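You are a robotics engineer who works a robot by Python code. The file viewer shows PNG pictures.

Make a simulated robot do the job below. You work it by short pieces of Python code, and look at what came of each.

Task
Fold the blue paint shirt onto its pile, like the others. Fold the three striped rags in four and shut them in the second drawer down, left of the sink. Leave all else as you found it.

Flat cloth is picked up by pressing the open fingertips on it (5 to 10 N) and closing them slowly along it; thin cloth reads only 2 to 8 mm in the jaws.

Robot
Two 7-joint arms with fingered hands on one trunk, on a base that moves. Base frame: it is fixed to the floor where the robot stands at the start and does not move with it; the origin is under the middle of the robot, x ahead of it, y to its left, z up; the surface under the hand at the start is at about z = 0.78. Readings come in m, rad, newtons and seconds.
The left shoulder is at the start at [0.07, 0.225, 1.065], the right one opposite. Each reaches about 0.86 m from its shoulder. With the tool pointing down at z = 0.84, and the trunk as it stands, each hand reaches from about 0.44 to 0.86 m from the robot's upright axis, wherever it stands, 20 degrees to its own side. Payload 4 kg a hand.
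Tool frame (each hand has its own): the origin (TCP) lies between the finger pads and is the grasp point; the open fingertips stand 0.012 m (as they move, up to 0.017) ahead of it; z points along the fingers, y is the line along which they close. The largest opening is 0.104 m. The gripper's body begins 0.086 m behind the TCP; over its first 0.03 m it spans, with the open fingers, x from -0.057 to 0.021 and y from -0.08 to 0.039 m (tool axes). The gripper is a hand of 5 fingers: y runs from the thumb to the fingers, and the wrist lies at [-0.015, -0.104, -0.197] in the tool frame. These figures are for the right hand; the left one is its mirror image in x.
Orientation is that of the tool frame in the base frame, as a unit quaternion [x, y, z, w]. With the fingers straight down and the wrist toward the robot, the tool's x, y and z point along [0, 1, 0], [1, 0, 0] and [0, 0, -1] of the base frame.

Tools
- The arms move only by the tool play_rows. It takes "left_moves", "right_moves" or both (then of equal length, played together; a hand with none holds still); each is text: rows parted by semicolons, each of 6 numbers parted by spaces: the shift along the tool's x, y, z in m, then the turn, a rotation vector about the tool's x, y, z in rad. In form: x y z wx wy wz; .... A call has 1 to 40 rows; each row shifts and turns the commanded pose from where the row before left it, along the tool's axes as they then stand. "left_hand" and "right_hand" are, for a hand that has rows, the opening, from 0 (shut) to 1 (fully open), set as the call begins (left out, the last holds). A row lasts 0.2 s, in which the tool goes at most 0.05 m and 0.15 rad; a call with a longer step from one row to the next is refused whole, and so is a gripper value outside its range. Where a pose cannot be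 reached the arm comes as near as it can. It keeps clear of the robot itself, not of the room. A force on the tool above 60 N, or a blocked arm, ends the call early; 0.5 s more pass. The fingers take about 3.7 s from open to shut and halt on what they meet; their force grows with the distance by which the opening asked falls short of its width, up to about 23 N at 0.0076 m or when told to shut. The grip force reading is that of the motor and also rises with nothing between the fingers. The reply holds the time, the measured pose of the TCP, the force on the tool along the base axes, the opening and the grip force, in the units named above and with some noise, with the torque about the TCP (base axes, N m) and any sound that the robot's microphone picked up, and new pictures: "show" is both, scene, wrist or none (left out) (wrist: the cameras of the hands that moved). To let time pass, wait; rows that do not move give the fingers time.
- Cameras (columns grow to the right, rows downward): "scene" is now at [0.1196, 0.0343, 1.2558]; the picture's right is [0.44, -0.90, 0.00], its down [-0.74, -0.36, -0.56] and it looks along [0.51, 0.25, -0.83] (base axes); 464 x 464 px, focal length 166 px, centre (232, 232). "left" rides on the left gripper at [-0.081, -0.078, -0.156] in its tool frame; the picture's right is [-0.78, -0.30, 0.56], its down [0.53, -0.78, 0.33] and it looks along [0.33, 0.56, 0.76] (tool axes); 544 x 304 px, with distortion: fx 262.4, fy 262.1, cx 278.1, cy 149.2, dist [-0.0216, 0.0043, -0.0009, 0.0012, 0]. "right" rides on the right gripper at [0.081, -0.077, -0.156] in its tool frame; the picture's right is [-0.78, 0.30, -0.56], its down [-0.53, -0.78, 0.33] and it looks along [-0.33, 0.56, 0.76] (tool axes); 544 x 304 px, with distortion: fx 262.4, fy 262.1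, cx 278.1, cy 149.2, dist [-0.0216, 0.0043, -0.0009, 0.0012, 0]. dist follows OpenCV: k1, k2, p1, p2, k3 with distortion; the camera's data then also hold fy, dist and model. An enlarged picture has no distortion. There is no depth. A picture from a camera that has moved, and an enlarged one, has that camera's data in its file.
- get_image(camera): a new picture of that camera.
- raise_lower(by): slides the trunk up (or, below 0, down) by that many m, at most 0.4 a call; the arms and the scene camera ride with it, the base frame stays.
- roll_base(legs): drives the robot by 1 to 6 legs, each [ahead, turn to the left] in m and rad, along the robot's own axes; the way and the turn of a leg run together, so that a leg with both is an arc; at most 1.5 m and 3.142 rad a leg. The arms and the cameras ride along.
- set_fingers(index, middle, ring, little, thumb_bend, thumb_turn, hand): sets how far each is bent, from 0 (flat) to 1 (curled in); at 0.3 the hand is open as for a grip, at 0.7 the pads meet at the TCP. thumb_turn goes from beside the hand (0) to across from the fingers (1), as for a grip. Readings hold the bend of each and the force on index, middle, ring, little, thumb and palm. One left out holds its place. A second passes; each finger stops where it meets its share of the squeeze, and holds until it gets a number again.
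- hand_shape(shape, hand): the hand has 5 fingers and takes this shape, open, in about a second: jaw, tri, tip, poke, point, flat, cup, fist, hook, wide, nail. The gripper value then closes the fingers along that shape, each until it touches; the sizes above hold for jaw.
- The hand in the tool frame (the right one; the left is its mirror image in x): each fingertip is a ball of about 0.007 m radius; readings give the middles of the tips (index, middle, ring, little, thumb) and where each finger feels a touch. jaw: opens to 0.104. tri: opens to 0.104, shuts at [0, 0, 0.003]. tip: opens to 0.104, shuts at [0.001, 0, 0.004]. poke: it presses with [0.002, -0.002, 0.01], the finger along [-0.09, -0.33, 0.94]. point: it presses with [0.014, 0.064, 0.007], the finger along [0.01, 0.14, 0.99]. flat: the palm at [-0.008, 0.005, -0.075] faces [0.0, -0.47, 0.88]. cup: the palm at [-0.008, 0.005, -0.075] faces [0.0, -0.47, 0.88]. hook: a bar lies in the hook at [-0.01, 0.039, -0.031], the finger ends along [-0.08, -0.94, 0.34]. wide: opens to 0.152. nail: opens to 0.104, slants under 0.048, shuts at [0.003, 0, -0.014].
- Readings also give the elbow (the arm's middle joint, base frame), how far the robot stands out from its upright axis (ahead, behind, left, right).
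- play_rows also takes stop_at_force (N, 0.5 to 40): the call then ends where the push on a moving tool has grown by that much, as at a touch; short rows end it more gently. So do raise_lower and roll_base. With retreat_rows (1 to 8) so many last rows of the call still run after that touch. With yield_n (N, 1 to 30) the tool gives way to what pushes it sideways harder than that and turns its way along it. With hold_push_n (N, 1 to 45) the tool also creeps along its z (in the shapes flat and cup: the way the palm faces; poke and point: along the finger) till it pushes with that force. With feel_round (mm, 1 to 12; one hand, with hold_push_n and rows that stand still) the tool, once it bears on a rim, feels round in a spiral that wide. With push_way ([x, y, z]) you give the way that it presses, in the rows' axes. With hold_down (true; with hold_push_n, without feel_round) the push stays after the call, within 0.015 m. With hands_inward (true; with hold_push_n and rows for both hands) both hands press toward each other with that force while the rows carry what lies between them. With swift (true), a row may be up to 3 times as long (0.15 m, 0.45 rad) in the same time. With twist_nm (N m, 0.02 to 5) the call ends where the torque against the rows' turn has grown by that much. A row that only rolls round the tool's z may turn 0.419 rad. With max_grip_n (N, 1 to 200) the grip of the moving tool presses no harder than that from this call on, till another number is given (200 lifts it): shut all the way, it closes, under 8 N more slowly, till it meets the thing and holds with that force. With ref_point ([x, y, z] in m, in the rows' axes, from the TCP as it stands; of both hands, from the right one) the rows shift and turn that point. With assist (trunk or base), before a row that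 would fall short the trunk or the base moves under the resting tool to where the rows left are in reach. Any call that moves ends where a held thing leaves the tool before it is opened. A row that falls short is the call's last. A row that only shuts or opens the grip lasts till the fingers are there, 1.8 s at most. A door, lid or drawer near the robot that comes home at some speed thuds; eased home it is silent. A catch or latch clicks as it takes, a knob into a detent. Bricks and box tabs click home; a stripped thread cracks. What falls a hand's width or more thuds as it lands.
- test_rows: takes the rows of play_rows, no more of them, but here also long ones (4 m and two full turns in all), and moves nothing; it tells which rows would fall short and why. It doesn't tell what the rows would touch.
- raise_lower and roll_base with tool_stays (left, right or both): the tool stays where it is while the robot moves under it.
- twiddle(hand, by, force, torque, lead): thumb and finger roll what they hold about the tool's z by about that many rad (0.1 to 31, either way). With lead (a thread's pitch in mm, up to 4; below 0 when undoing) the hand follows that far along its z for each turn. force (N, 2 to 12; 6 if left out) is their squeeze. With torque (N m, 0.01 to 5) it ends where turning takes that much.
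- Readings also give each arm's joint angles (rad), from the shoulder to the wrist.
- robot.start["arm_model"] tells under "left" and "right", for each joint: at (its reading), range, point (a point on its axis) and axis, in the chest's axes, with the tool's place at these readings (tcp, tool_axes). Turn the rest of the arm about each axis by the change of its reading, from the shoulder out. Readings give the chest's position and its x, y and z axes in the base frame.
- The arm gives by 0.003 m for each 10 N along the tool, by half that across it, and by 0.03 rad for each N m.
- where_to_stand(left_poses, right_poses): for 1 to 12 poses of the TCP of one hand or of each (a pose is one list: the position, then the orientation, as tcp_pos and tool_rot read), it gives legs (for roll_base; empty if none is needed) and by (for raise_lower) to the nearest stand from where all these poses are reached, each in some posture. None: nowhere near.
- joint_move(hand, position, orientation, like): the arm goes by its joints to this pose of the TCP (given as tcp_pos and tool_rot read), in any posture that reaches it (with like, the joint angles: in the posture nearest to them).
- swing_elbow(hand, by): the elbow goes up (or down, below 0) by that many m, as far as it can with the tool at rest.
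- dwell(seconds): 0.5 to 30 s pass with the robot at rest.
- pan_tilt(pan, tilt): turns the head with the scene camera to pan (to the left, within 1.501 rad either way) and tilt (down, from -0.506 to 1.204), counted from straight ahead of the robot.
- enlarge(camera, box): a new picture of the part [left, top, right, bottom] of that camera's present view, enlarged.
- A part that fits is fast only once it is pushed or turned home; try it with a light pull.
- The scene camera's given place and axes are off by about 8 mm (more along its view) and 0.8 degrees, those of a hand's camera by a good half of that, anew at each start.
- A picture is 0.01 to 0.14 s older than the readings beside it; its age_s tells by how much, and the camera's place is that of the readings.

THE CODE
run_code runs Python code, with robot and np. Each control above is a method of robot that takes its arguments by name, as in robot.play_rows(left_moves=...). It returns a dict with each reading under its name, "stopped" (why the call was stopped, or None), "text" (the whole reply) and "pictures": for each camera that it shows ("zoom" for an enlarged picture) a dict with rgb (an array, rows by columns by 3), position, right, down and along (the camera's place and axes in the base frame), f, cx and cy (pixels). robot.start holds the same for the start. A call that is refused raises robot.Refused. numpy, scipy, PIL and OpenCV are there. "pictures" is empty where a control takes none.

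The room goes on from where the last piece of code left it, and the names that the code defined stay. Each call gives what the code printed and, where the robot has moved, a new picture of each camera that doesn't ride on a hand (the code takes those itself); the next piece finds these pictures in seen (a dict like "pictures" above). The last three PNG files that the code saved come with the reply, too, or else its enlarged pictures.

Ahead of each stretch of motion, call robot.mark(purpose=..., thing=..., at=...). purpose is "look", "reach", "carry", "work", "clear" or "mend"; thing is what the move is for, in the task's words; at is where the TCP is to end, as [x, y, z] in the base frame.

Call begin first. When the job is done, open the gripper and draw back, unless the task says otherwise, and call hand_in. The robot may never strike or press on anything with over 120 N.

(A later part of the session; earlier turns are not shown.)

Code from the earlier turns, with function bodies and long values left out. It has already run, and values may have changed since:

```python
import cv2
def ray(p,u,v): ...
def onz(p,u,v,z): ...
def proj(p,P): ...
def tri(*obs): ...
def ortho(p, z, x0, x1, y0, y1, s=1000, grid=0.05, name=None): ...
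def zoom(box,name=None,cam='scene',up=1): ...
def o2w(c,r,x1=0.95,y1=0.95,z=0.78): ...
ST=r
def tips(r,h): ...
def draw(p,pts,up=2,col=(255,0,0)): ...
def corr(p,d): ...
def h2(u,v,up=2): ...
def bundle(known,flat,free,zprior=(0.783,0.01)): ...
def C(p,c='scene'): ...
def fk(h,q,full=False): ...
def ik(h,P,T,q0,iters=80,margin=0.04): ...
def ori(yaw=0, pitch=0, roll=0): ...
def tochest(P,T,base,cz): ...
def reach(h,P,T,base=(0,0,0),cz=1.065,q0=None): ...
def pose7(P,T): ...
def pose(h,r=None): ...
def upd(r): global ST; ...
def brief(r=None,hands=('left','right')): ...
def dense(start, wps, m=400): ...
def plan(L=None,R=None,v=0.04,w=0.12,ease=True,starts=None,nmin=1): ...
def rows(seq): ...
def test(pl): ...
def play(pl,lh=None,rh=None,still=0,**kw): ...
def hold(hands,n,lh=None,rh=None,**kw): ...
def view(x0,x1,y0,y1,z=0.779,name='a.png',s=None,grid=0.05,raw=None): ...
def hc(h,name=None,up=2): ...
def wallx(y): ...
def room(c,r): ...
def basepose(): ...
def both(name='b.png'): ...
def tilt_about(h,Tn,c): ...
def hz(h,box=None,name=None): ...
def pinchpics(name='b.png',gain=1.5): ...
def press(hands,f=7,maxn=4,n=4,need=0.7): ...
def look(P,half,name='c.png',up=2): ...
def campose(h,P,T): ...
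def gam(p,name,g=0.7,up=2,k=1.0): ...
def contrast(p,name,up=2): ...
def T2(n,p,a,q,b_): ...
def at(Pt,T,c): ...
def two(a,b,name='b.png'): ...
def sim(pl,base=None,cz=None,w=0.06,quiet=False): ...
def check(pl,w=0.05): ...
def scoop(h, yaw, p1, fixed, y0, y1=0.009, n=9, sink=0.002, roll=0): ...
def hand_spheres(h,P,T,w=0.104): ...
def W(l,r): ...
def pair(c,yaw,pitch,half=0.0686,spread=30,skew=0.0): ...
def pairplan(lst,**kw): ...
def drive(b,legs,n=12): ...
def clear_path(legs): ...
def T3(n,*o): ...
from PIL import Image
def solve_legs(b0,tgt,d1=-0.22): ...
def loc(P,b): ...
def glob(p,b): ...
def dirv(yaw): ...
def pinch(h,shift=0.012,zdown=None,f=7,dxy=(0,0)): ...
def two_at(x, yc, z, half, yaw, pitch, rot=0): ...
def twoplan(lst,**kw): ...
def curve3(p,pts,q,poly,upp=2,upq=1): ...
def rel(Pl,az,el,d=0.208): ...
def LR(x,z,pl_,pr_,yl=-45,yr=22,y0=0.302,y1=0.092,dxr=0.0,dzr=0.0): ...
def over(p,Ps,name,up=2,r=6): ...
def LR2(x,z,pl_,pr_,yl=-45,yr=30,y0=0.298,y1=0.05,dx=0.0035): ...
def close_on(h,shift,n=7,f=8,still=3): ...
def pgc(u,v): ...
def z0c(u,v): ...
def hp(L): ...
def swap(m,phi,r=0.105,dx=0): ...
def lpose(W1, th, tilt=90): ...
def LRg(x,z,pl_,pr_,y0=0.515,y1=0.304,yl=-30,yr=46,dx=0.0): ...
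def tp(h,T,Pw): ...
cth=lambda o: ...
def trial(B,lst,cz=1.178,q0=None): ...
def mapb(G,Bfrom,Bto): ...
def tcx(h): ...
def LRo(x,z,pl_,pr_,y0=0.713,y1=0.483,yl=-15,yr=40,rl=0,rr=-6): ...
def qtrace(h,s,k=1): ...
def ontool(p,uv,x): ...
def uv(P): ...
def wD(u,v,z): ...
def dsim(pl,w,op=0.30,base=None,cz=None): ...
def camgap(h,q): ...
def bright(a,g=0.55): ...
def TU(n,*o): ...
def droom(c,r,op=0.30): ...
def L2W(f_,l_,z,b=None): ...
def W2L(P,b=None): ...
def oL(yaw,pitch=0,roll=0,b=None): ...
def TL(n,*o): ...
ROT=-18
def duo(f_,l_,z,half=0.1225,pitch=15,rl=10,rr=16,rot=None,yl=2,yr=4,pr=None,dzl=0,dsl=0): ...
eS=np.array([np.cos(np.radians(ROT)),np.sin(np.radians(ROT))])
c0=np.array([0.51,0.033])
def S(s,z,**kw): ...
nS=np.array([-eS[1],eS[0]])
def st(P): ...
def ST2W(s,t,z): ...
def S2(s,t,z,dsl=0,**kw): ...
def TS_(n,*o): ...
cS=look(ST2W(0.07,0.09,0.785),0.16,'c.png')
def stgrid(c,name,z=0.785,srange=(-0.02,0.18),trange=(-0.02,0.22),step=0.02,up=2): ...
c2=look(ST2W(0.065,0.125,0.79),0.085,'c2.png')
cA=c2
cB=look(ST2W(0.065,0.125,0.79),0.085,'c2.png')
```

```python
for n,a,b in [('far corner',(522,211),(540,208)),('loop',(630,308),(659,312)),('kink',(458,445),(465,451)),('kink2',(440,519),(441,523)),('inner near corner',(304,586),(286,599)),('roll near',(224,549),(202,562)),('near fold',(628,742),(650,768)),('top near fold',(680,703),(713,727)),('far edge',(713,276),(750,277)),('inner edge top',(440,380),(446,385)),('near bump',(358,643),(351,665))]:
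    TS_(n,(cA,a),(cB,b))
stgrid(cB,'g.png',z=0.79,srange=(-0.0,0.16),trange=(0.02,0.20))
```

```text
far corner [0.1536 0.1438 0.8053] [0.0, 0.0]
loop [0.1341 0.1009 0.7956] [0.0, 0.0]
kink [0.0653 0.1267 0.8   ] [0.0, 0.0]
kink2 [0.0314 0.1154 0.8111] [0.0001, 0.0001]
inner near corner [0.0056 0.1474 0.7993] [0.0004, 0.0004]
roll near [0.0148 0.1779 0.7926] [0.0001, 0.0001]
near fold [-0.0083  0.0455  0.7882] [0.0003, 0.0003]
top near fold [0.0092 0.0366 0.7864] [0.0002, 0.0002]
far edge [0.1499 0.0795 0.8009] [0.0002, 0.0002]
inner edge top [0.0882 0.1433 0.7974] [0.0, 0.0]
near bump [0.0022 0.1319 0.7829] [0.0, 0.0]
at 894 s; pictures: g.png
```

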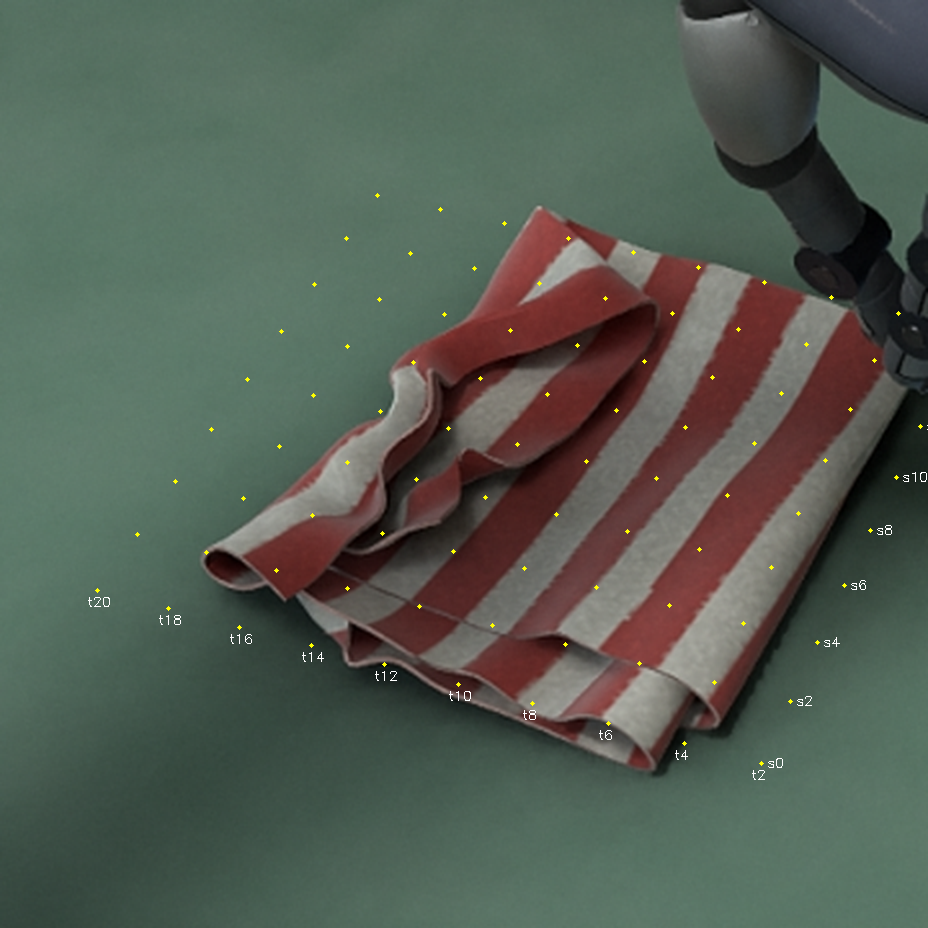

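```python
def trial(ry,rp,rr,ps,pt,lp,lr,t0,s0=0.062,lw=0.052,verbose=True):
    TR=oL(ry,rp,rr);TLh=oL(ROT-90,lp,lr)
    pr=at(ST2W(ps,pt,0.794),TR,[-0.002,0.005,0.004]);pl_=at(ST2W(s0,t0,0.795),TLh,[0.002,lw/2+0.007,0.004])
    a=hand_spheres('left',*pl_,lw);b=hand_spheres('right',*pr,0.0)
    best=min((np.linalg.norm(c1-c2)-r1-r2,j,k) for j,(c1,r1) in enumerate(a) for k,(c2,r2) in enumerate(b))
    qR,eR=reach('right',*pr,basepose(),ST['chest position'][2],np.array(ST['right_joint angles']))
    qL,eL=reach('left',*pl_,basepose(),ST['chest position'][2],np.array(ST['left_joint angles']))
    pe=at(ST2W(s0,0.215,0.795),TLh,[0.002,lw/2+0.007,0.004]);qe,ee=reach('left',*pe,basepose(),ST['chest position'][2],qL)
    print((ry,rp,rr,ps,pt,lp,lr,t0),'gap %.3f'%best[0],best[1:],'R %.4f'%eR,np.round(qR,2),'L %.4f %.4f'%(eL,ee),np.round(qL,2),np.round(qe,2))
for ry,rp in [(30,35),(45,35),(45,45),(30,45),(60,45)]:
    for lp in (-6,):
        trial(ry,rp,3,0.05,0.042,lp,0,0.092)
trial(45,45,3,0.05,0.042,-6,4,0.092);trial(45,45,3,0.05,0.042,-6,-4,0.092);trial(45,45,3,0.05,0.042,-12,0,0.092)
```

```text
(30, 35, 3, 0.05, 0.042, -6, 0, 0.092) gap 0.005 (4, 4) R 0.0000 [ 1.29  0.46 -1.85  1.85 -0.22 -0.87  1.76] L 0.0001 0.0002 [ 1.2   0.39 -1.04  1.    1.61 -1.58 -1.37] [ 1.31  0.4  -1.03  0.56  1.61 -1.69 -1.75]
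(45, 35, 3, 0.05, 0.042, -6, 0, 0.092) gap 0.006 (4, 4) R 0.0000 [ 1.19  0.56 -1.69  1.77 -0.16 -0.43  1.51] L 0.0001 0.0002 [ 1.2   0.39 -1.04  1.    1.61 -1.58 -1.37] [ 1.31  0.4  -1.03  0.56  1.61 -1.69 -1.75]
(45, 45, 3, 0.05, 0.042, -6, 0, 0.092) gap 0.014 (4, 4) R 0.0001 [ 0.94  0.58 -1.49  1.74 -0.61 -0.36  1.71] L 0.0001 0.0002 [ 1.2   0.39 -1.04  1.    1.61 -1.58 -1.37] [ 1.31  0.4  -1.03  0.56  1.61 -1.69 -1.75]
(30, 45, 3, 0.05, 0.042, -6, 0, 0.092) gap 0.012 (4, 4) R 0.0001 [ 1.15  0.49 -1.81  1.82 -0.56 -0.88  1.88] L 0.0001 0.0002 [ 1.2   0.39 -1.04  1.    1.61 -1.58 -1.37] [ 1.31  0.4  -1.03  0.56  1.61 -1.69 -1.75]
(60, 45, 3, 0.05, 0.042, -6, 0, 0.092) gap 0.016 (4, 4) R 0.0001 [ 0.95  0.59 -1.41  1.59 -0.1   0.09  1.18] L 0.0001 0.0002 [ 1.2   0.39 -1.04  1.    1.61 -1.58 -1.37] [ 1.31  0.4  -1.03  0.56  1.61 -1.69 -1.75]
(45, 45, 3, 0.05, 0.042, -6, 4, 0.092) gap 0.013 (4, 4) R 0.0001 [ 0.94  0.58 -1.49  1.74 -0.61 -0.36  1.71] L 0.0001 0.0002 [ 1.17  0.44 -1.02  1.09  1.59 -1.53 -1.37] [ 1.26  0.47 -1.    0.71  1.62 -1.64 -1.72]
(45, 45, 3, 0.05, 0.042, -6, -4, 0.092) gap 0.015 (4, 4) R 0.0001 [ 0.94  0.58 -1.49  1.74 -0.61 -0.36  1.71] L 0.0003 0.0003 [ 1.23  0.35 -1.05  0.9   1.62 -1.64 -1.37] [ 1.38  0.28 -1.07  0.3   1.59 -1.74 -1.84]
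(45, 45, 3, 0.05, 0.042, -12, 0, 0.092) gap 0.011 (4, 4) R 0.0001 [ 0.94  0.58 -1.49  1.74 -0.61 -0.36  1.71] L 0.0001 0.0002 [ 1.23  0.39 -1.09  1.05  1.54 -1.59 -1.3 ] [ 1.3   0.43 -1.07  0.7   1.56 -1.66 -1.65]
at 894 s; pictures: none, as the robot has not moved
```

```python
TR=oL(35,38,3);TLh=oL(ROT-90,-6,0)
cR=[0.0,-0.005,0.002];cLf=[0.002,0.033,0.004]
R_=[at(ST2W(0.06,-0.12,0.875),oL(25,25,4),cR),at(ST2W(0.056,0.02,0.825),TR,cR),at(ST2W(0.056,0.040,0.800),TR,cR)]
L_=[at(ST2W(0.068,0.06,0.872),oL(ROT-90,-2,2),cLf),at(ST2W(0.064,0.097,0.84),TLh,cLf),at(ST2W(0.062,0.097,0.808),TLh,cLf)]
pl=plan(L=L_,R=R_,v=0.03,w=0.09,nmin=14)
ok=check(pl,w=W(0.052,0.0))
qtrace('right',pl['right'],2)
```

```text
left err 0.0003 at 6/15 {'wall': (0.327, 13, 11), 'shelf': (0.123, 11, 11), 'tips': (0.019, 15, 0), 'table': (0.051, 15, 4)} q end [ 1.22  0.4  -1.03  1.    1.61 -1.61 -1.36]
right err 0.0003 at 5/15 {'wall': (0.368, 15, 5), 'shelf': (0.188, 0, 7), 'tips': (0.007, 15, 3), 'table': (0.021, 15, 8)} q end [ 1.25  0.51 -1.78  1.8  -0.3  -0.7   1.74]
hands apart 0.006 at row 15 (4,4)
15 rows: ['every row is in reach']
0 [ 0.577 -0.084  0.924] 0.0 [ 2.06  1.35 -2.03  2.15  1.24 -0.93  0.84]
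2 [ 0.573 -0.043  0.916] 0.0 [ 2.01  1.28 -2.04  2.21  1.08 -0.84  0.98]
4 [0.569 0.012 0.905] 0.0 [ 1.91  1.17 -2.03  2.25  0.81 -0.77  1.2 ]
6 [0.566 0.066 0.891] 0.0 [ 1.77  1.04 -1.98  2.24  0.51 -0.75  1.4 ]
8 [0.566 0.12  0.876] 0.0 [ 1.62  0.91 -1.92  2.19  0.25 -0.76  1.53]
10 [0.568 0.174 0.862] 0.0 [ 1.5   0.77 -1.86  2.1   0.07 -0.77  1.62]
12 [0.571 0.227 0.843] 0.0 [ 1.38  0.64 -1.81  1.97 -0.12 -0.74  1.68]
14 [0.574 0.265 0.812] 0.0 [ 1.26  0.53 -1.78  1.83 -0.28 -0.7   1.73]
15 [0.575 0.27  0.805] 0.0 [ 1.25  0.51 -1.78  1.8  -0.3  -0.7   1.74]
at 896 s; pictures: scene
```

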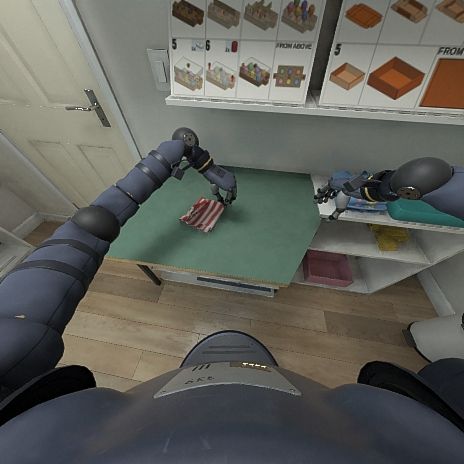

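```python
TR=oL(35,39,3);TLh=oL(ROT-90,-5,0)
R_=[at(ST2W(0.055,-0.12,0.875),oL(25,25,4),cR),at(ST2W(0.050,0.015,0.825),TR,cR),at(ST2W(0.050,0.040,0.800),TR,cR)]
L_=[at(ST2W(0.068,0.075,0.872),oL(ROT-90,-2,2),cLf),at(ST2W(0.065,0.099,0.84),TLh,cLf),at(ST2W(0.064,0.099,0.808),TLh,cLf)]
pl=plan(L=L_,R=R_,v=0.03,w=0.09,nmin=15)
if check(pl,w=W(0.052,0.0)):
    robot.mark(purpose='mend',thing='red striped rag',at=[float(x) for x in R_[-1][0]])
    play(pl,lh=0.5,rh=0.0);brief()
    print([st(p) for p in tips(ST,'left')]);print([st(p) for p in tips(ST,'right')])
    cl,cr=both('b.png');c2=look(ST2W(0.065,0.10,0.79),0.11,'c2.png')
```

```text
left err 0.0003 at 7/15 {'wall': (0.325, 13, 11), 'shelf': (0.122, 11, 11), 'tips': (0.019, 15, 0), 'table': (0.052, 15, 4)} q end [ 1.22  0.4  -1.02  0.97  1.62 -1.61 -1.38]
right err 0.0003 at 5/15 {'wall': (0.375, 0, 5), 'shelf': (0.188, 0, 7), 'tips': (0.007, 15, 3), 'table': (0.02, 15, 8)} q end [ 1.23  0.51 -1.78  1.82 -0.34 -0.72  1.76]
hands apart 0.010 at row 15 (4,4)
15 rows: ['every row is in reach']
t 901.1 stopped: None | base [0.0261, 0.0859, 0.226] chest [0.0239, 0.0863, 1.0861]
  left [0.5868 0.3583 0.8137] z [ 0.01  0.09 -1.  ] y [-0.09 -0.99 -0.09] F [0.4, -2.3, 2.5] w 0.0511 g 0.0 ff [0.0, 0.0, 0.1, 0.0, 0.1, 0.0] q [ 1.21  0.39 -1.    0.98  1.6  -1.62 -1.39] elb [0.304, 0.495, 0.985]
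  right [0.5669 0.2719 0.8053] z [ 0.38  0.51 -0.77] y [0.51 0.58 0.63] F [4.1, -0.6, 0.9] w 0.0 g 15.8 ff [0.0, 0.0, 0.0, 0.0, 0.0, 0.1] q [ 1.22  0.51 -1.76  1.82 -0.34 -0.7   1.74] elb [0.446, -0.196, 0.98]
  >> ["left joints allow a turn about the tool's z of: [0.698, -4.363]", "right joints allow a turn about the tool's z of: [2.618, -5.411]", 'stops so far: 2, the hardest at 81 N']
[array([0.056 , 0.0981, 0.8072]), array([0.0727, 0.0977, 0.807 ]), array([0.0901, 0.0971, 0.8112]), array([0.1041, 0.0949, 0.8228]), array([0.0628, 0.165 , 0.8121])]
[array([0.0481, 0.0521, 0.8056]), array([0.0617, 0.0401, 0.8036]), array([0.0721, 0.0279, 0.8039]), array([0.083 , 0.0133, 0.8146]), array([0.0489, 0.0428, 0.8017])]
at 901 s; pictures: scene, b.png, c2.png
```

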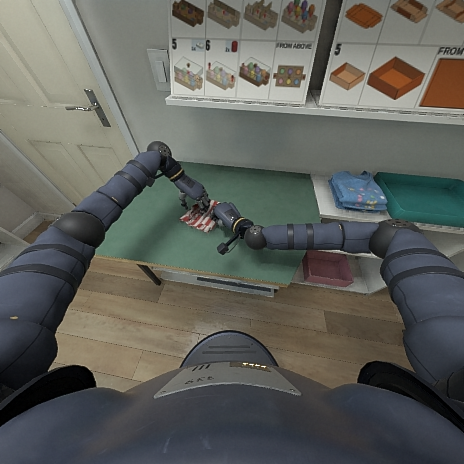

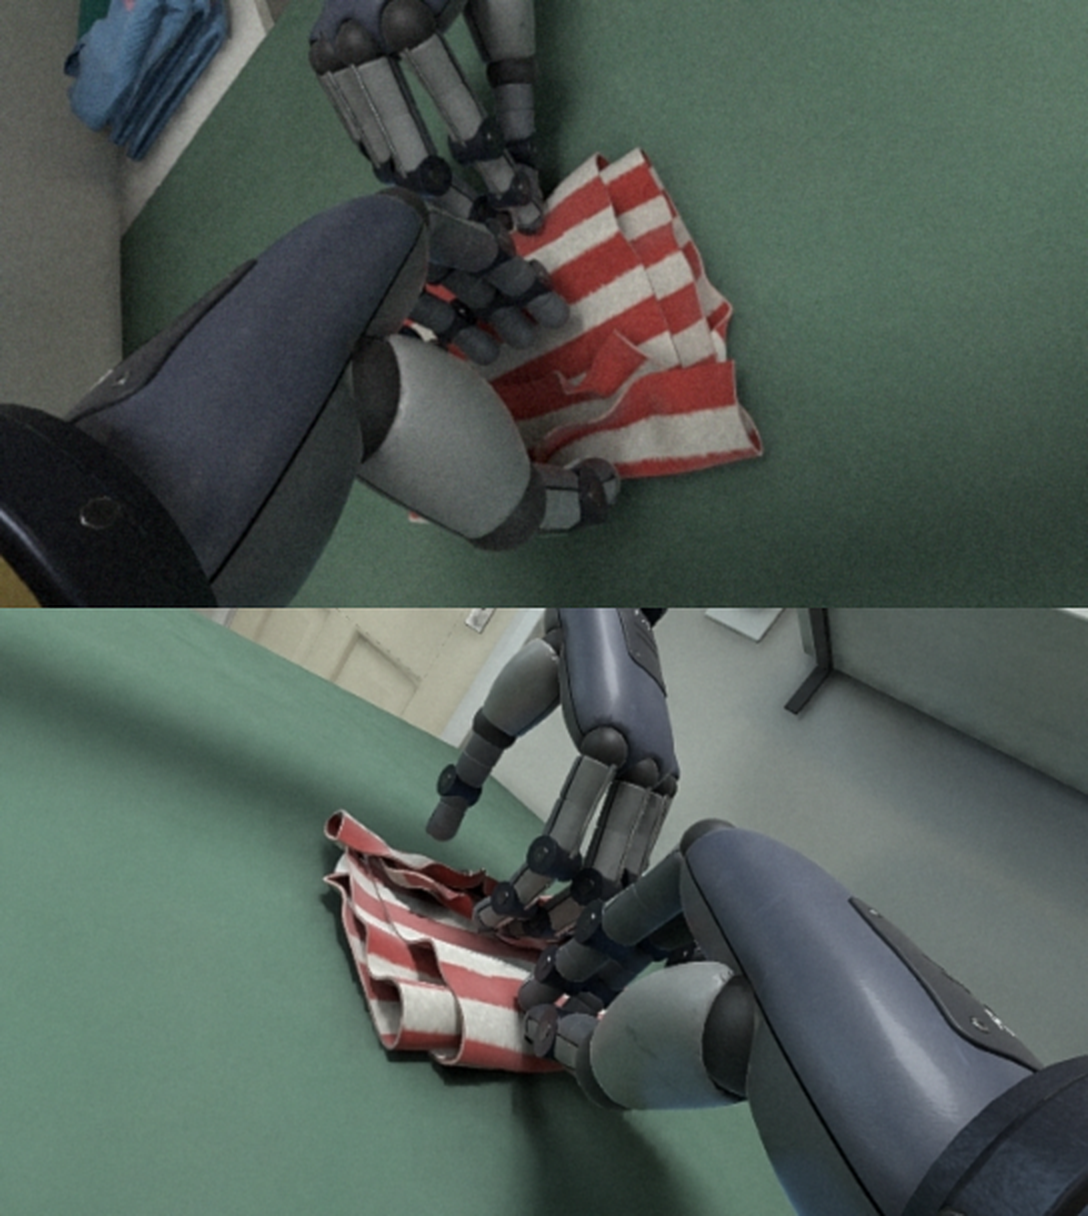

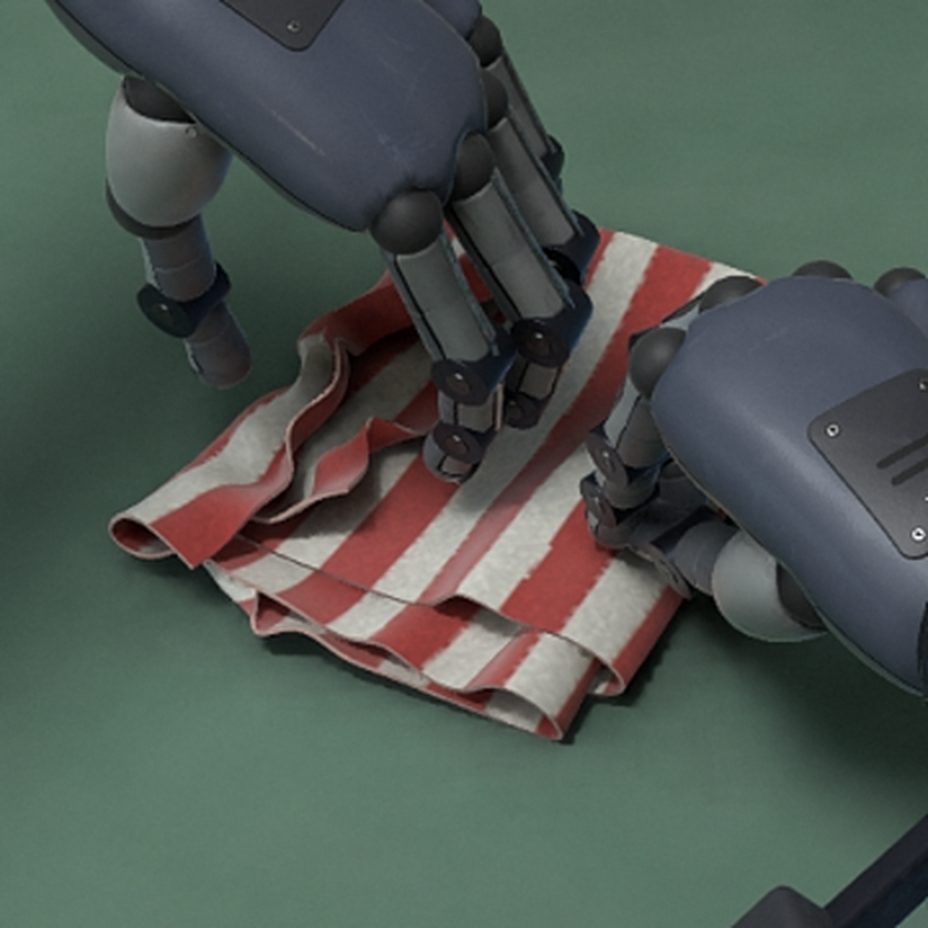

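```python
P,T=pose('right')
robot.mark(purpose='mend',thing='red striped rag',at=[float(x) for x in ST2W(0.05,0.047,0.795)])
TL2=oL(ROT-90,-9,-1)
pl=plan(R=[(P+ST2W(0,0.006,-0.011)-ST2W(0,0,0),T)],L=[at(ST2W(0.064,0.100,0.799),TL2,cLf)],v=0.006,nmin=3)
play(pl)
hold(['right'],4,hold_push_n=6,push_way=[float(x) for x in pose('right')[1].T@np.array([0,0,-1.])],hold_down=True)
brief();print([st(p) for p in tips(ST,'right')])
```

```text
t 903.4 stopped: None | base [0.0261, 0.0859, 0.226] chest [0.0235, 0.0862, 1.0861]
  left [0.587  0.3595 0.8084] z [-0.    0.16 -0.99] y [-0.08 -0.98 -0.16] F [-1.0, -1.4, 2.5] w 0.0511 g 0.0 ff [0.0, 0.1, 0.1, 0.0, 0.0, 0.0] q [ 1.22  0.37 -1.03  0.97  1.56 -1.62 -1.35] elb [0.308, 0.49, 0.988]
  right [0.5674 0.2778 0.7916] z [ 0.38  0.51 -0.77] y [0.51 0.58 0.63] F [0.5, -1.0, 5.3] w 0.0 g 15.6 ff [0.1, 0.1, 0.1, 0.1, 0.1, 0.1] q [ 1.18  0.49 -1.75  1.78 -0.38 -0.7   1.75] elb [0.443, -0.189, 0.968]
  >> ["right joints allow a turn about the tool's z of: [2.793, -5.411]", 'stops so far: 2, the hardest at 81 N']
[array([0.0479, 0.059 , 0.792 ]), array([0.0604, 0.0467, 0.7905]), array([0.0725, 0.0339, 0.7903]), array([0.0823, 0.019 , 0.8006]), array([0.051 , 0.0498, 0.7906])]
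at 903 s; pictures: scene
```

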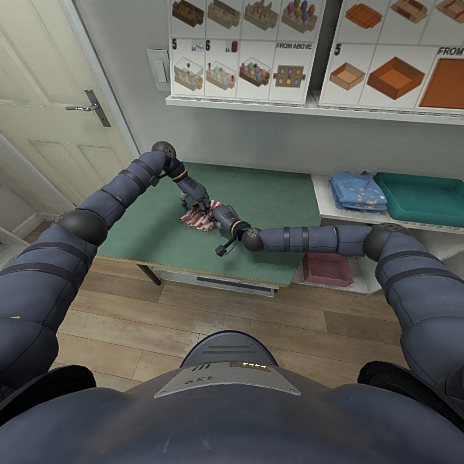

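```python
wp=[at(ST2W(0.064,0.105,0.7935),TL2,cLf),at(ST2W(0.064,0.138,0.7930),TL2,cLf),at(ST2W(0.064,0.160,0.7912),TL2,cLf),at(ST2W(0.064,0.200,0.7905),TL2,cLf),at(ST2W(0.064,0.212,0.798),TL2,cLf),at(ST2W(0.066,0.205,0.825),oL(ROT-90,-7,1),cLf)]
pl=plan(L=wp,v=0.009)
if check(pl,w=W(0.052,0.0)) or True:
    robot.mark(purpose='mend',thing='red striped rag',at=[float(x) for x in wp[-1][0]])
    play(pl);brief()
    cl,cr=both('b.png');c2=look(ST2W(0.065,0.125,0.79),0.11,'c2.png')
```

```text
left err 0.0003 at 2/18 {'wall': (0.309, 14, 11), 'shelf': (0.125, 18, 11), 'tips': (0.002, 12, 0), 'table': (0.033, 9, 4)} q end [ 1.32  0.42 -1.    0.67  1.59 -1.72 -1.67]
hands apart 0.002 at row 0 (4,4)
18 rows: ['every row is in reach']
NOT PLAYED
t 908.0 stopped: None | base [0.0261, 0.0859, 0.226] chest [0.0235, 0.0863, 1.0864]
  left [0.5964 0.4643 0.8323] z [ 0.02  0.13 -0.99] y [-0.09 -0.99 -0.13] F [0.4, -0.2, 1.0] w 0.0518 g 0.0 ff [0.0, 0.0, 0.0, 0.1, 0.0, 0.0] q [ 1.33  0.42 -1.02  0.67  1.6  -1.72 -1.66] elb [0.309, 0.505, 1.023]
  right [0.5675 0.2778 0.7911] z [ 0.38  0.51 -0.77] y [0.51 0.58 0.63] F [0.9, -0.8, 5.9] w 0.0 g 15.1 ff [0.0, 0.1, 0.0, 0.0, 0.1, 0.1] q [ 1.18  0.49 -1.75  1.78 -0.38 -0.69  1.75] elb [0.442, -0.189, 0.967]
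  >> ["left joints allow a turn about the tool's z of: [0.175, -4.189]", 'stops so far: 2, the hardest at 81 N']
at 908 s; pictures: scene, b.png, c2.png
```

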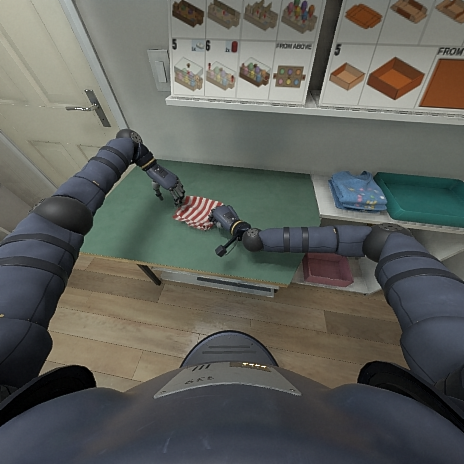

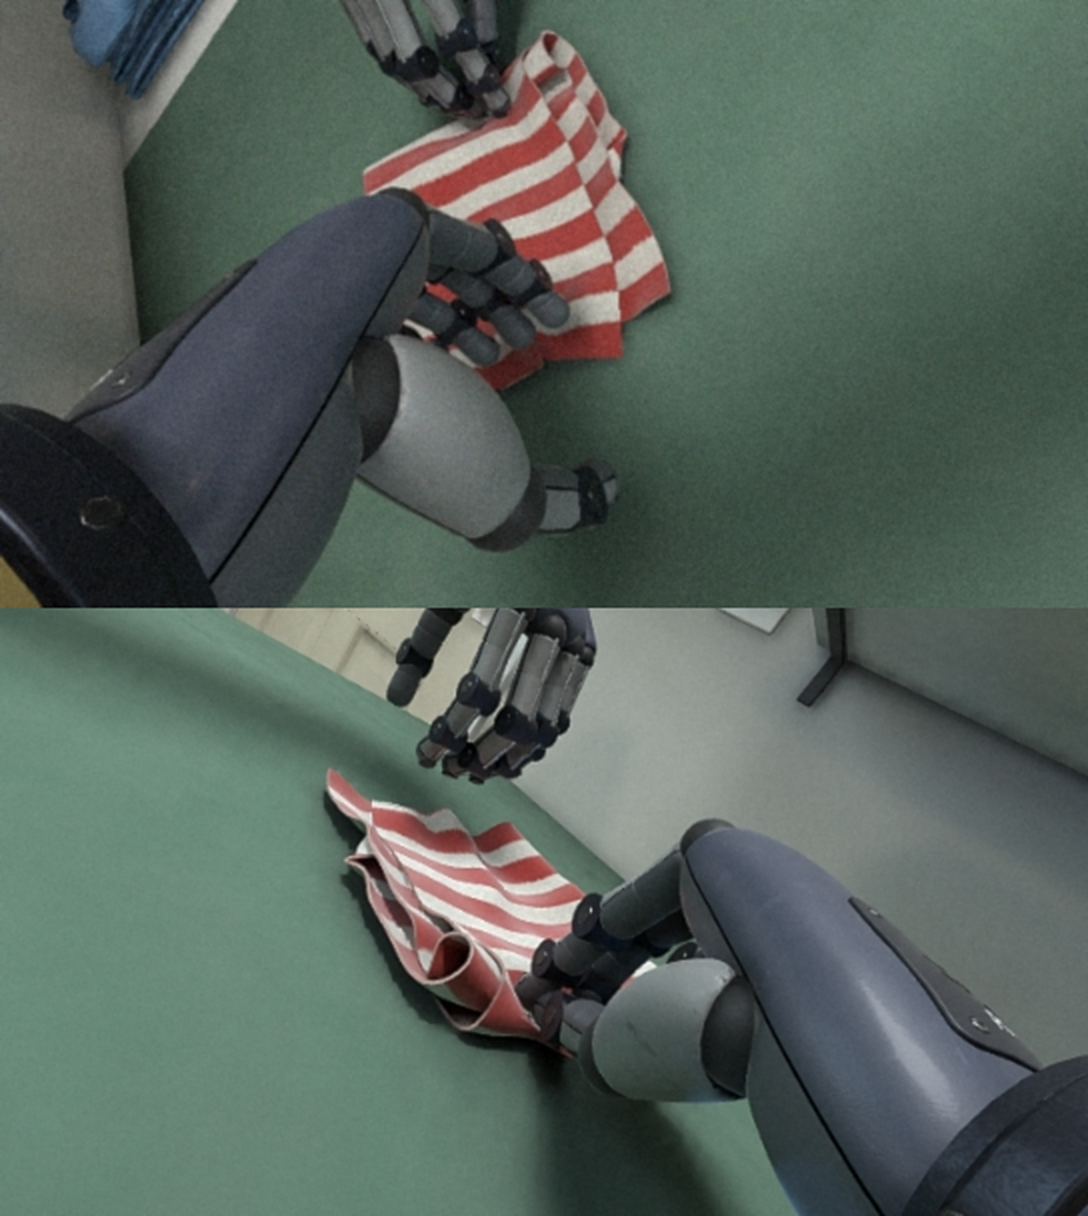

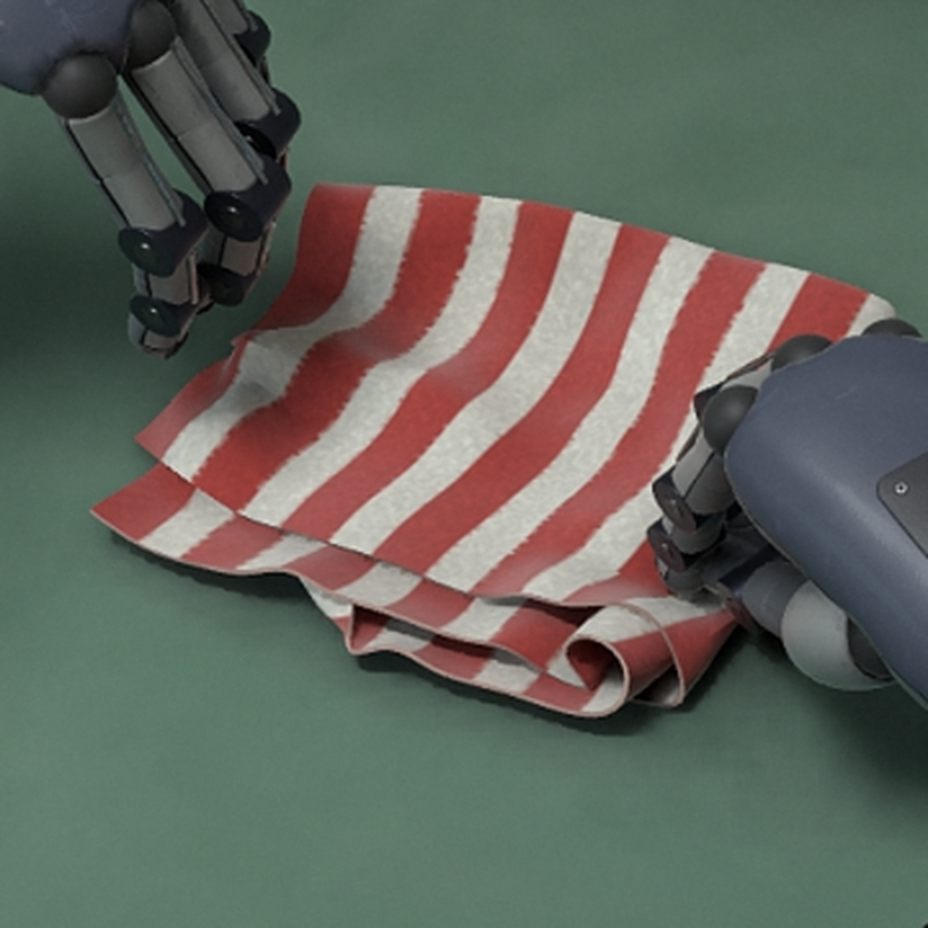

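```python
stgrid(c2,'g.png',z=0.786,srange=(-0.0,0.16),trange=(0.02,0.22))
TS_('top near corner',(c2,(137,439)),(cl,(621,357)))
TS_('2nd near corner',(c2,(91,511)),(cl,(669,292)),(cr,(331,770-608)))
TS_('bump',(c2,(352,652)),(cl,(626,136)),(cr,(346,860-608)))
TS_('far corner',(c2,(316,185)),(cr,(510,824-608)))
TS_('kink',(c2,(232,343)),(cl,(545,360)))
zl=hz('left',[200,60,360,220],'zl.png')
```

```text
top near corner [0.055  0.2215 0.7803] [0.0011, 0.0011]
2nd near corner [0.0202 0.2126 0.7907] [0.0011, 0.0017, 0.0007]
bump [0.0021 0.1312 0.785 ] [0.0012, 0.0015, 0.001]
far corner [0.1338 0.2038 0.8077] [0.0015, 0.0015]
kink [0.0855 0.2072 0.7912] [0.0001, 0.0001]
at 908 s; pictures: g.png, zl.png
```

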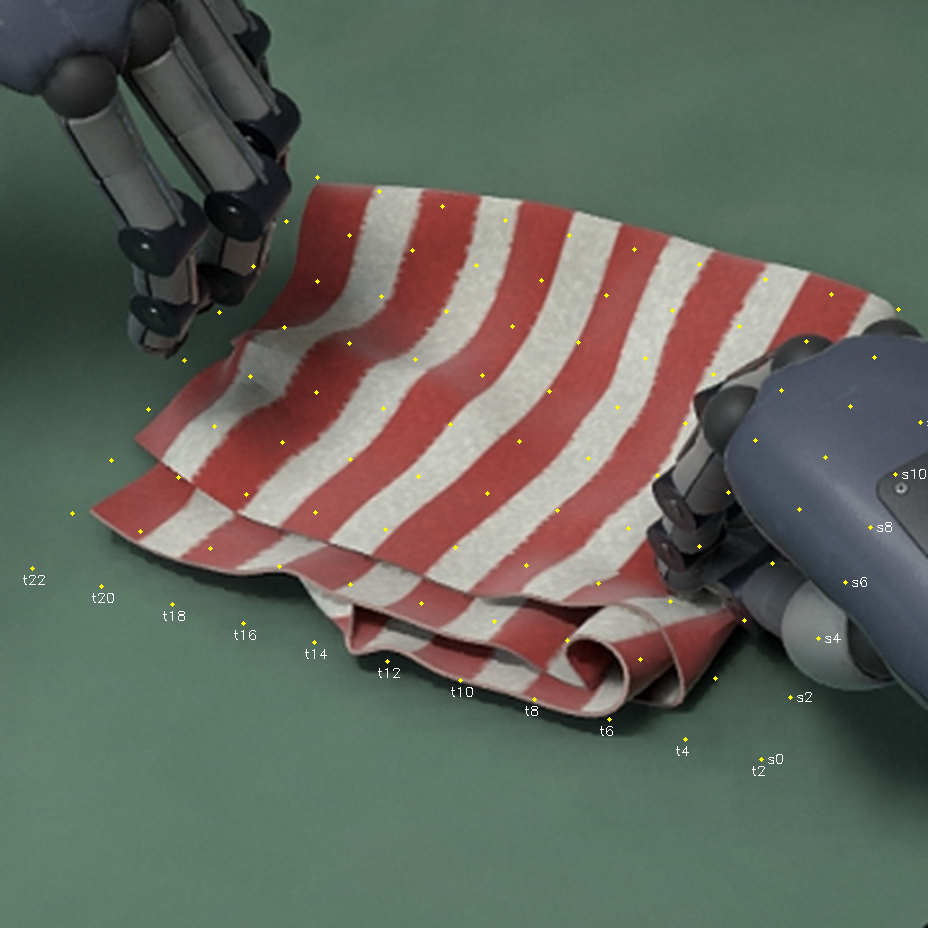

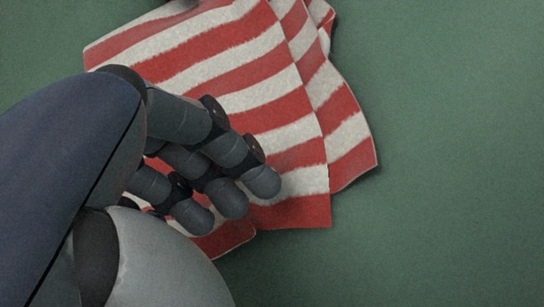

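```python
TP=oL(ROT-90,2.5,0)
cLf=[0.0025,0.0335,0.0043]
P,T=pose('right')
L_=[at(ST2W(0.074,0.184,0.824),oL(ROT-90,-2,0.5),cLf),at(ST2W(0.082,0.165,0.812),TP,cLf),at(ST2W(0.083,0.164,0.793),TP,cLf)]
R_=[(P+[0,0,0.022],T),at(ST2W(0.04,-0.05,0.835),oL(38,33,3),cR),at(ST2W(0.03,-0.15,0.85),oL(42,26,3),cR)]
pl=plan(L=L_,R=R_,v=0.03,w=0.08,nmin=9)
if check(pl,w=W(0.052,0.0)):
    robot.mark(purpose='mend',thing='red striped rag',at=[float(x) for x in L_[-1][0]])
    play(pl);press(['left'],f=8);brief()
    print([st(p) for p in tips(ST,'left')])
    cl,cr=both('b.png');c2=look(ST2W(0.065,0.125,0.79),0.11,'c2.png')
```

```text
left err 0.0003 at 6/10 {'wall': (0.295, 7, 11), 'shelf': (0.119, 3, 11), 'tips': (0.0, 10, 3), 'table': (0.039, 10, 4)} q end [ 1.33  0.24 -0.99  0.31  1.67 -1.7  -1.85]
right err 0.0002 at 7/10 {'wall': (0.376, 2, 5), 'shelf': (0.256, 7, 7), 'tips': (-0.006, 0, 3), 'table': (0.006, 0, 8)} q end [ 1.72  1.08 -2.12  2.2   0.16 -0.34  1.42]
hands apart 0.090 at row 2 (4,4)
10 rows: ['every row is in reach']
NOT PLAYED
at 908 s; pictures: scene
```

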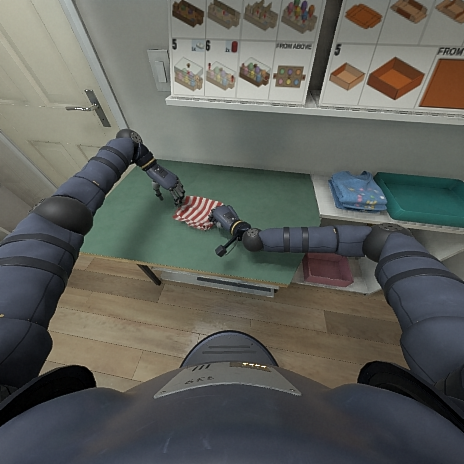

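```python
TP=oL(ROT-88,2.5,3)
L_=[at(ST2W(0.074,0.184,0.824),oL(ROT-89,-2,2),cLf),at(ST2W(0.082,0.165,0.812),TP,cLf),at(ST2W(0.083,0.164,0.793),TP,cLf)]
pl=plan(L=L_,R=R_,v=0.03,w=0.08,nmin=9)
sim(pl,w=W(0.052,0.0))
t_=robot.test_rows(left_moves='; '.join(rows(pl['left']+[(L_[-1][0]-[0,0,0.008],TP)])))['text'];print(t_[:200])
if 'every row' in t_:
    robot.mark(purpose='mend',thing='red striped rag',at=[float(x) for x in L_[-1][0]])
    play(pl);press(['left'],f=8);brief()
    print([st(p) for p in tips(ST,'left')])
    cl,cr=both('b.png');c2=look(ST2W(0.065,0.125,0.79),0.12,'c2.png')
```

```text
left err 0.0003 at 8/10 {'wall': (0.311, 10, 11), 'shelf': (0.124, 0, 11), 'tips': (0.0, 10, 3), 'table': (0.038, 10, 4)} q end [ 1.25  0.36 -0.96  0.58  1.68 -1.63 -1.72]
right err 0.0002 at 7/10 {'wall': (0.376, 2, 5), 'shelf': (0.256, 7, 7), 'tips': (-0.006, 0, 3), 'table': (0.006, 0, 8)} q end [ 1.72  1.08 -2.12  2.2   0.16 -0.34  1.42]
hands apart 0.089 at row 2 (4,4)
every row is in reach
left fingertips at the last pose, as now bent (base frame): [[0.602, 0.39, 0.786], [0.619, 0.39, 0.786], [0.636, 0.389, 0.791], [0.649, 0.386, 0.804], [0.611, 0.457, 0.784]]
t 912.4 stopped: None | base [0.0261, 0.0859, 0.226] chest [0.0233, 0.0859, 1.087]
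  left [0.6106 0.4232 0.7942] z [ 0.06 -0.05 -1.  ] y [-0.05 -1.    0.04] F [-0.7, -0.1, 8.9] w 0.0523 g 0.1 ff [0.0, 0.1, 0.0, 0.1, 6.3, 0.1] q [ 1.24  0.35 -0.94  0.58  1.67 -1.63 -1.73] elb [0.313, 0.486, 0.997]
  right [0.5321 0.0836 0.8513] z [ 0.21  0.39 -0.9 ] y [0.52 0.74 0.44] F [1.3, -0.7, 0.3] w 0.0 g 2.9 ff [0.0, 0.1, 0.0, 0.0, 0.0, 0.1] q [ 1.69  1.09 -2.09  2.2   0.17 -0.34  1.4 ] elb [0.372, -0.355, 1.097]
  >> ["left joints allow a turn about the tool's z of: [0.175, -4.014]", 'stops so far: 2, the hardest at 81 N']
[array([0.0762, 0.1644, 0.7917]), array([0.0928, 0.1648, 0.7924]), array([0.1097, 0.1663, 0.7978]), array([0.1235, 0.1644, 0.8106]), array([0.0796, 0.232 , 0.7885])]
at 912 s; pictures: scene, b.png, c2.png
```

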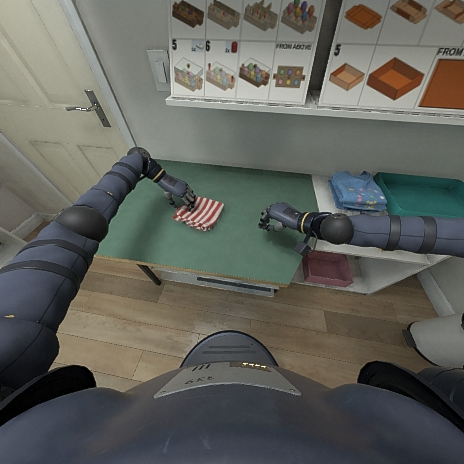

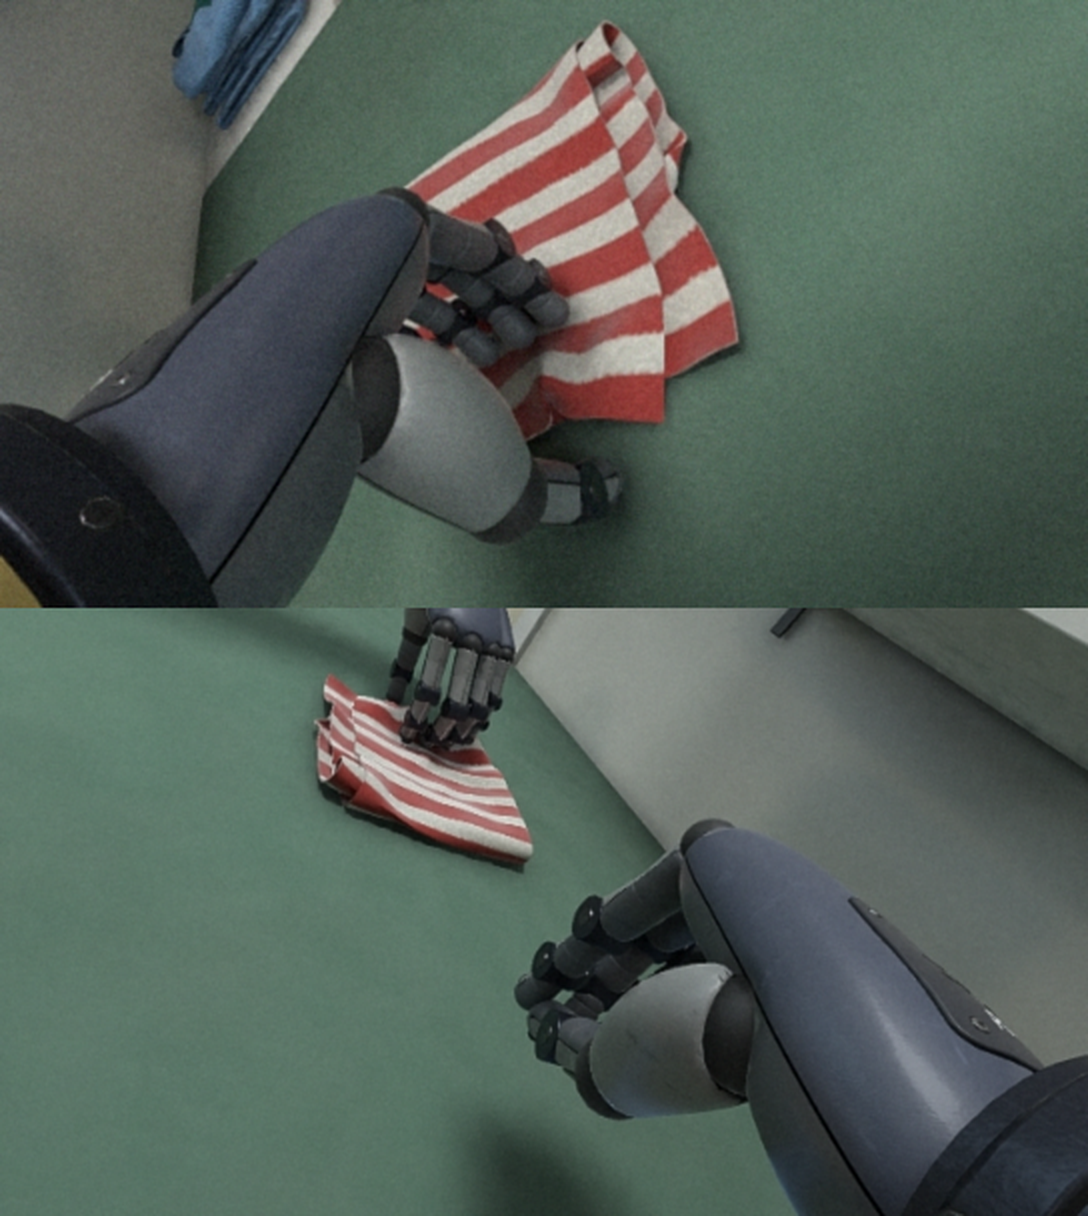

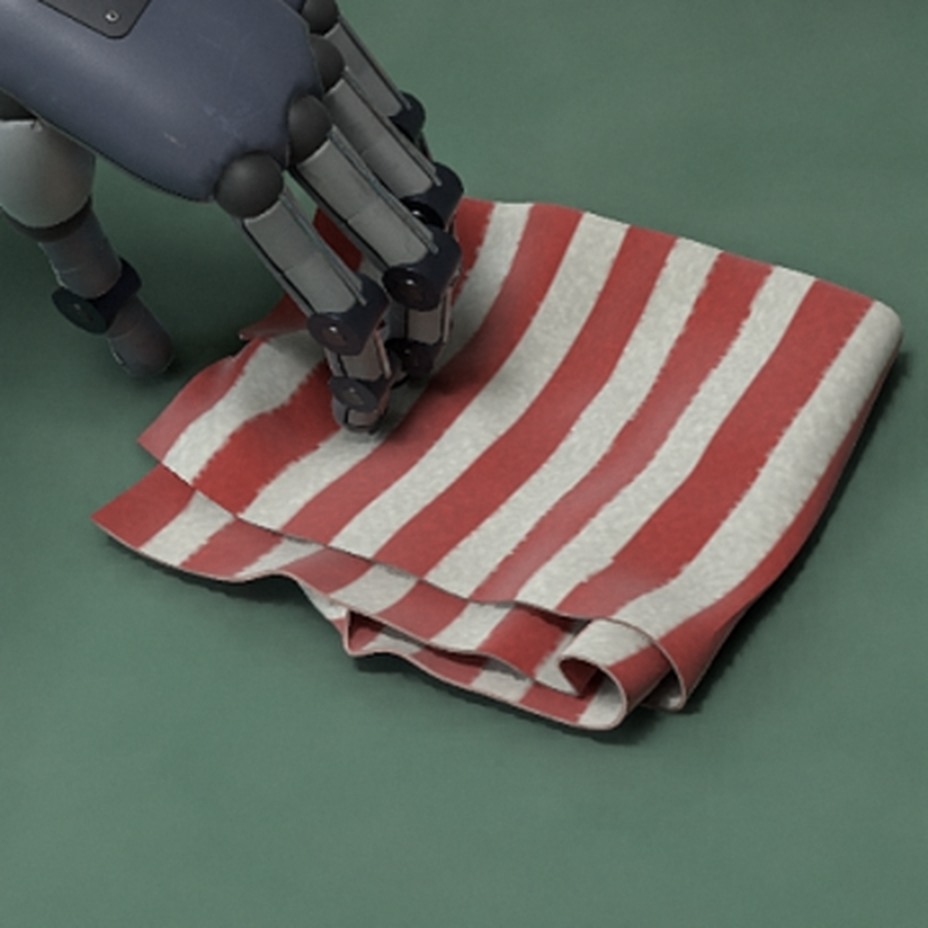

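```python
print(ST['left_fingertips'],ST['left_bend']);P,T=pose('left');print(np.degrees(np.arcsin(T[2,1])),np.degrees(np.arcsin(T[2,0])))
zl=hz('left',[230,130,350,270],'zl.png')
Image.open('zl.png').resize((1088,608),Image.LANCZOS).save('zl.png')
c3=look(ST2W(0.075,0.195,0.79),0.045,'c3.png')
```

```text
[[-0.0061, 0.0333, 0.0036], [0.0105, 0.0336, 0.0039], [0.0277, 0.0329, -0.0005], [0.0422, 0.0358, -0.0123], [-0.0003, -0.0341, 0.0042]] [0.5, 0.5, 0.5, 0.5, 0.52, 1.0]
2.4332566444850636 3.4994747681833593
at 912 s; pictures: zl.png, c3.png
```

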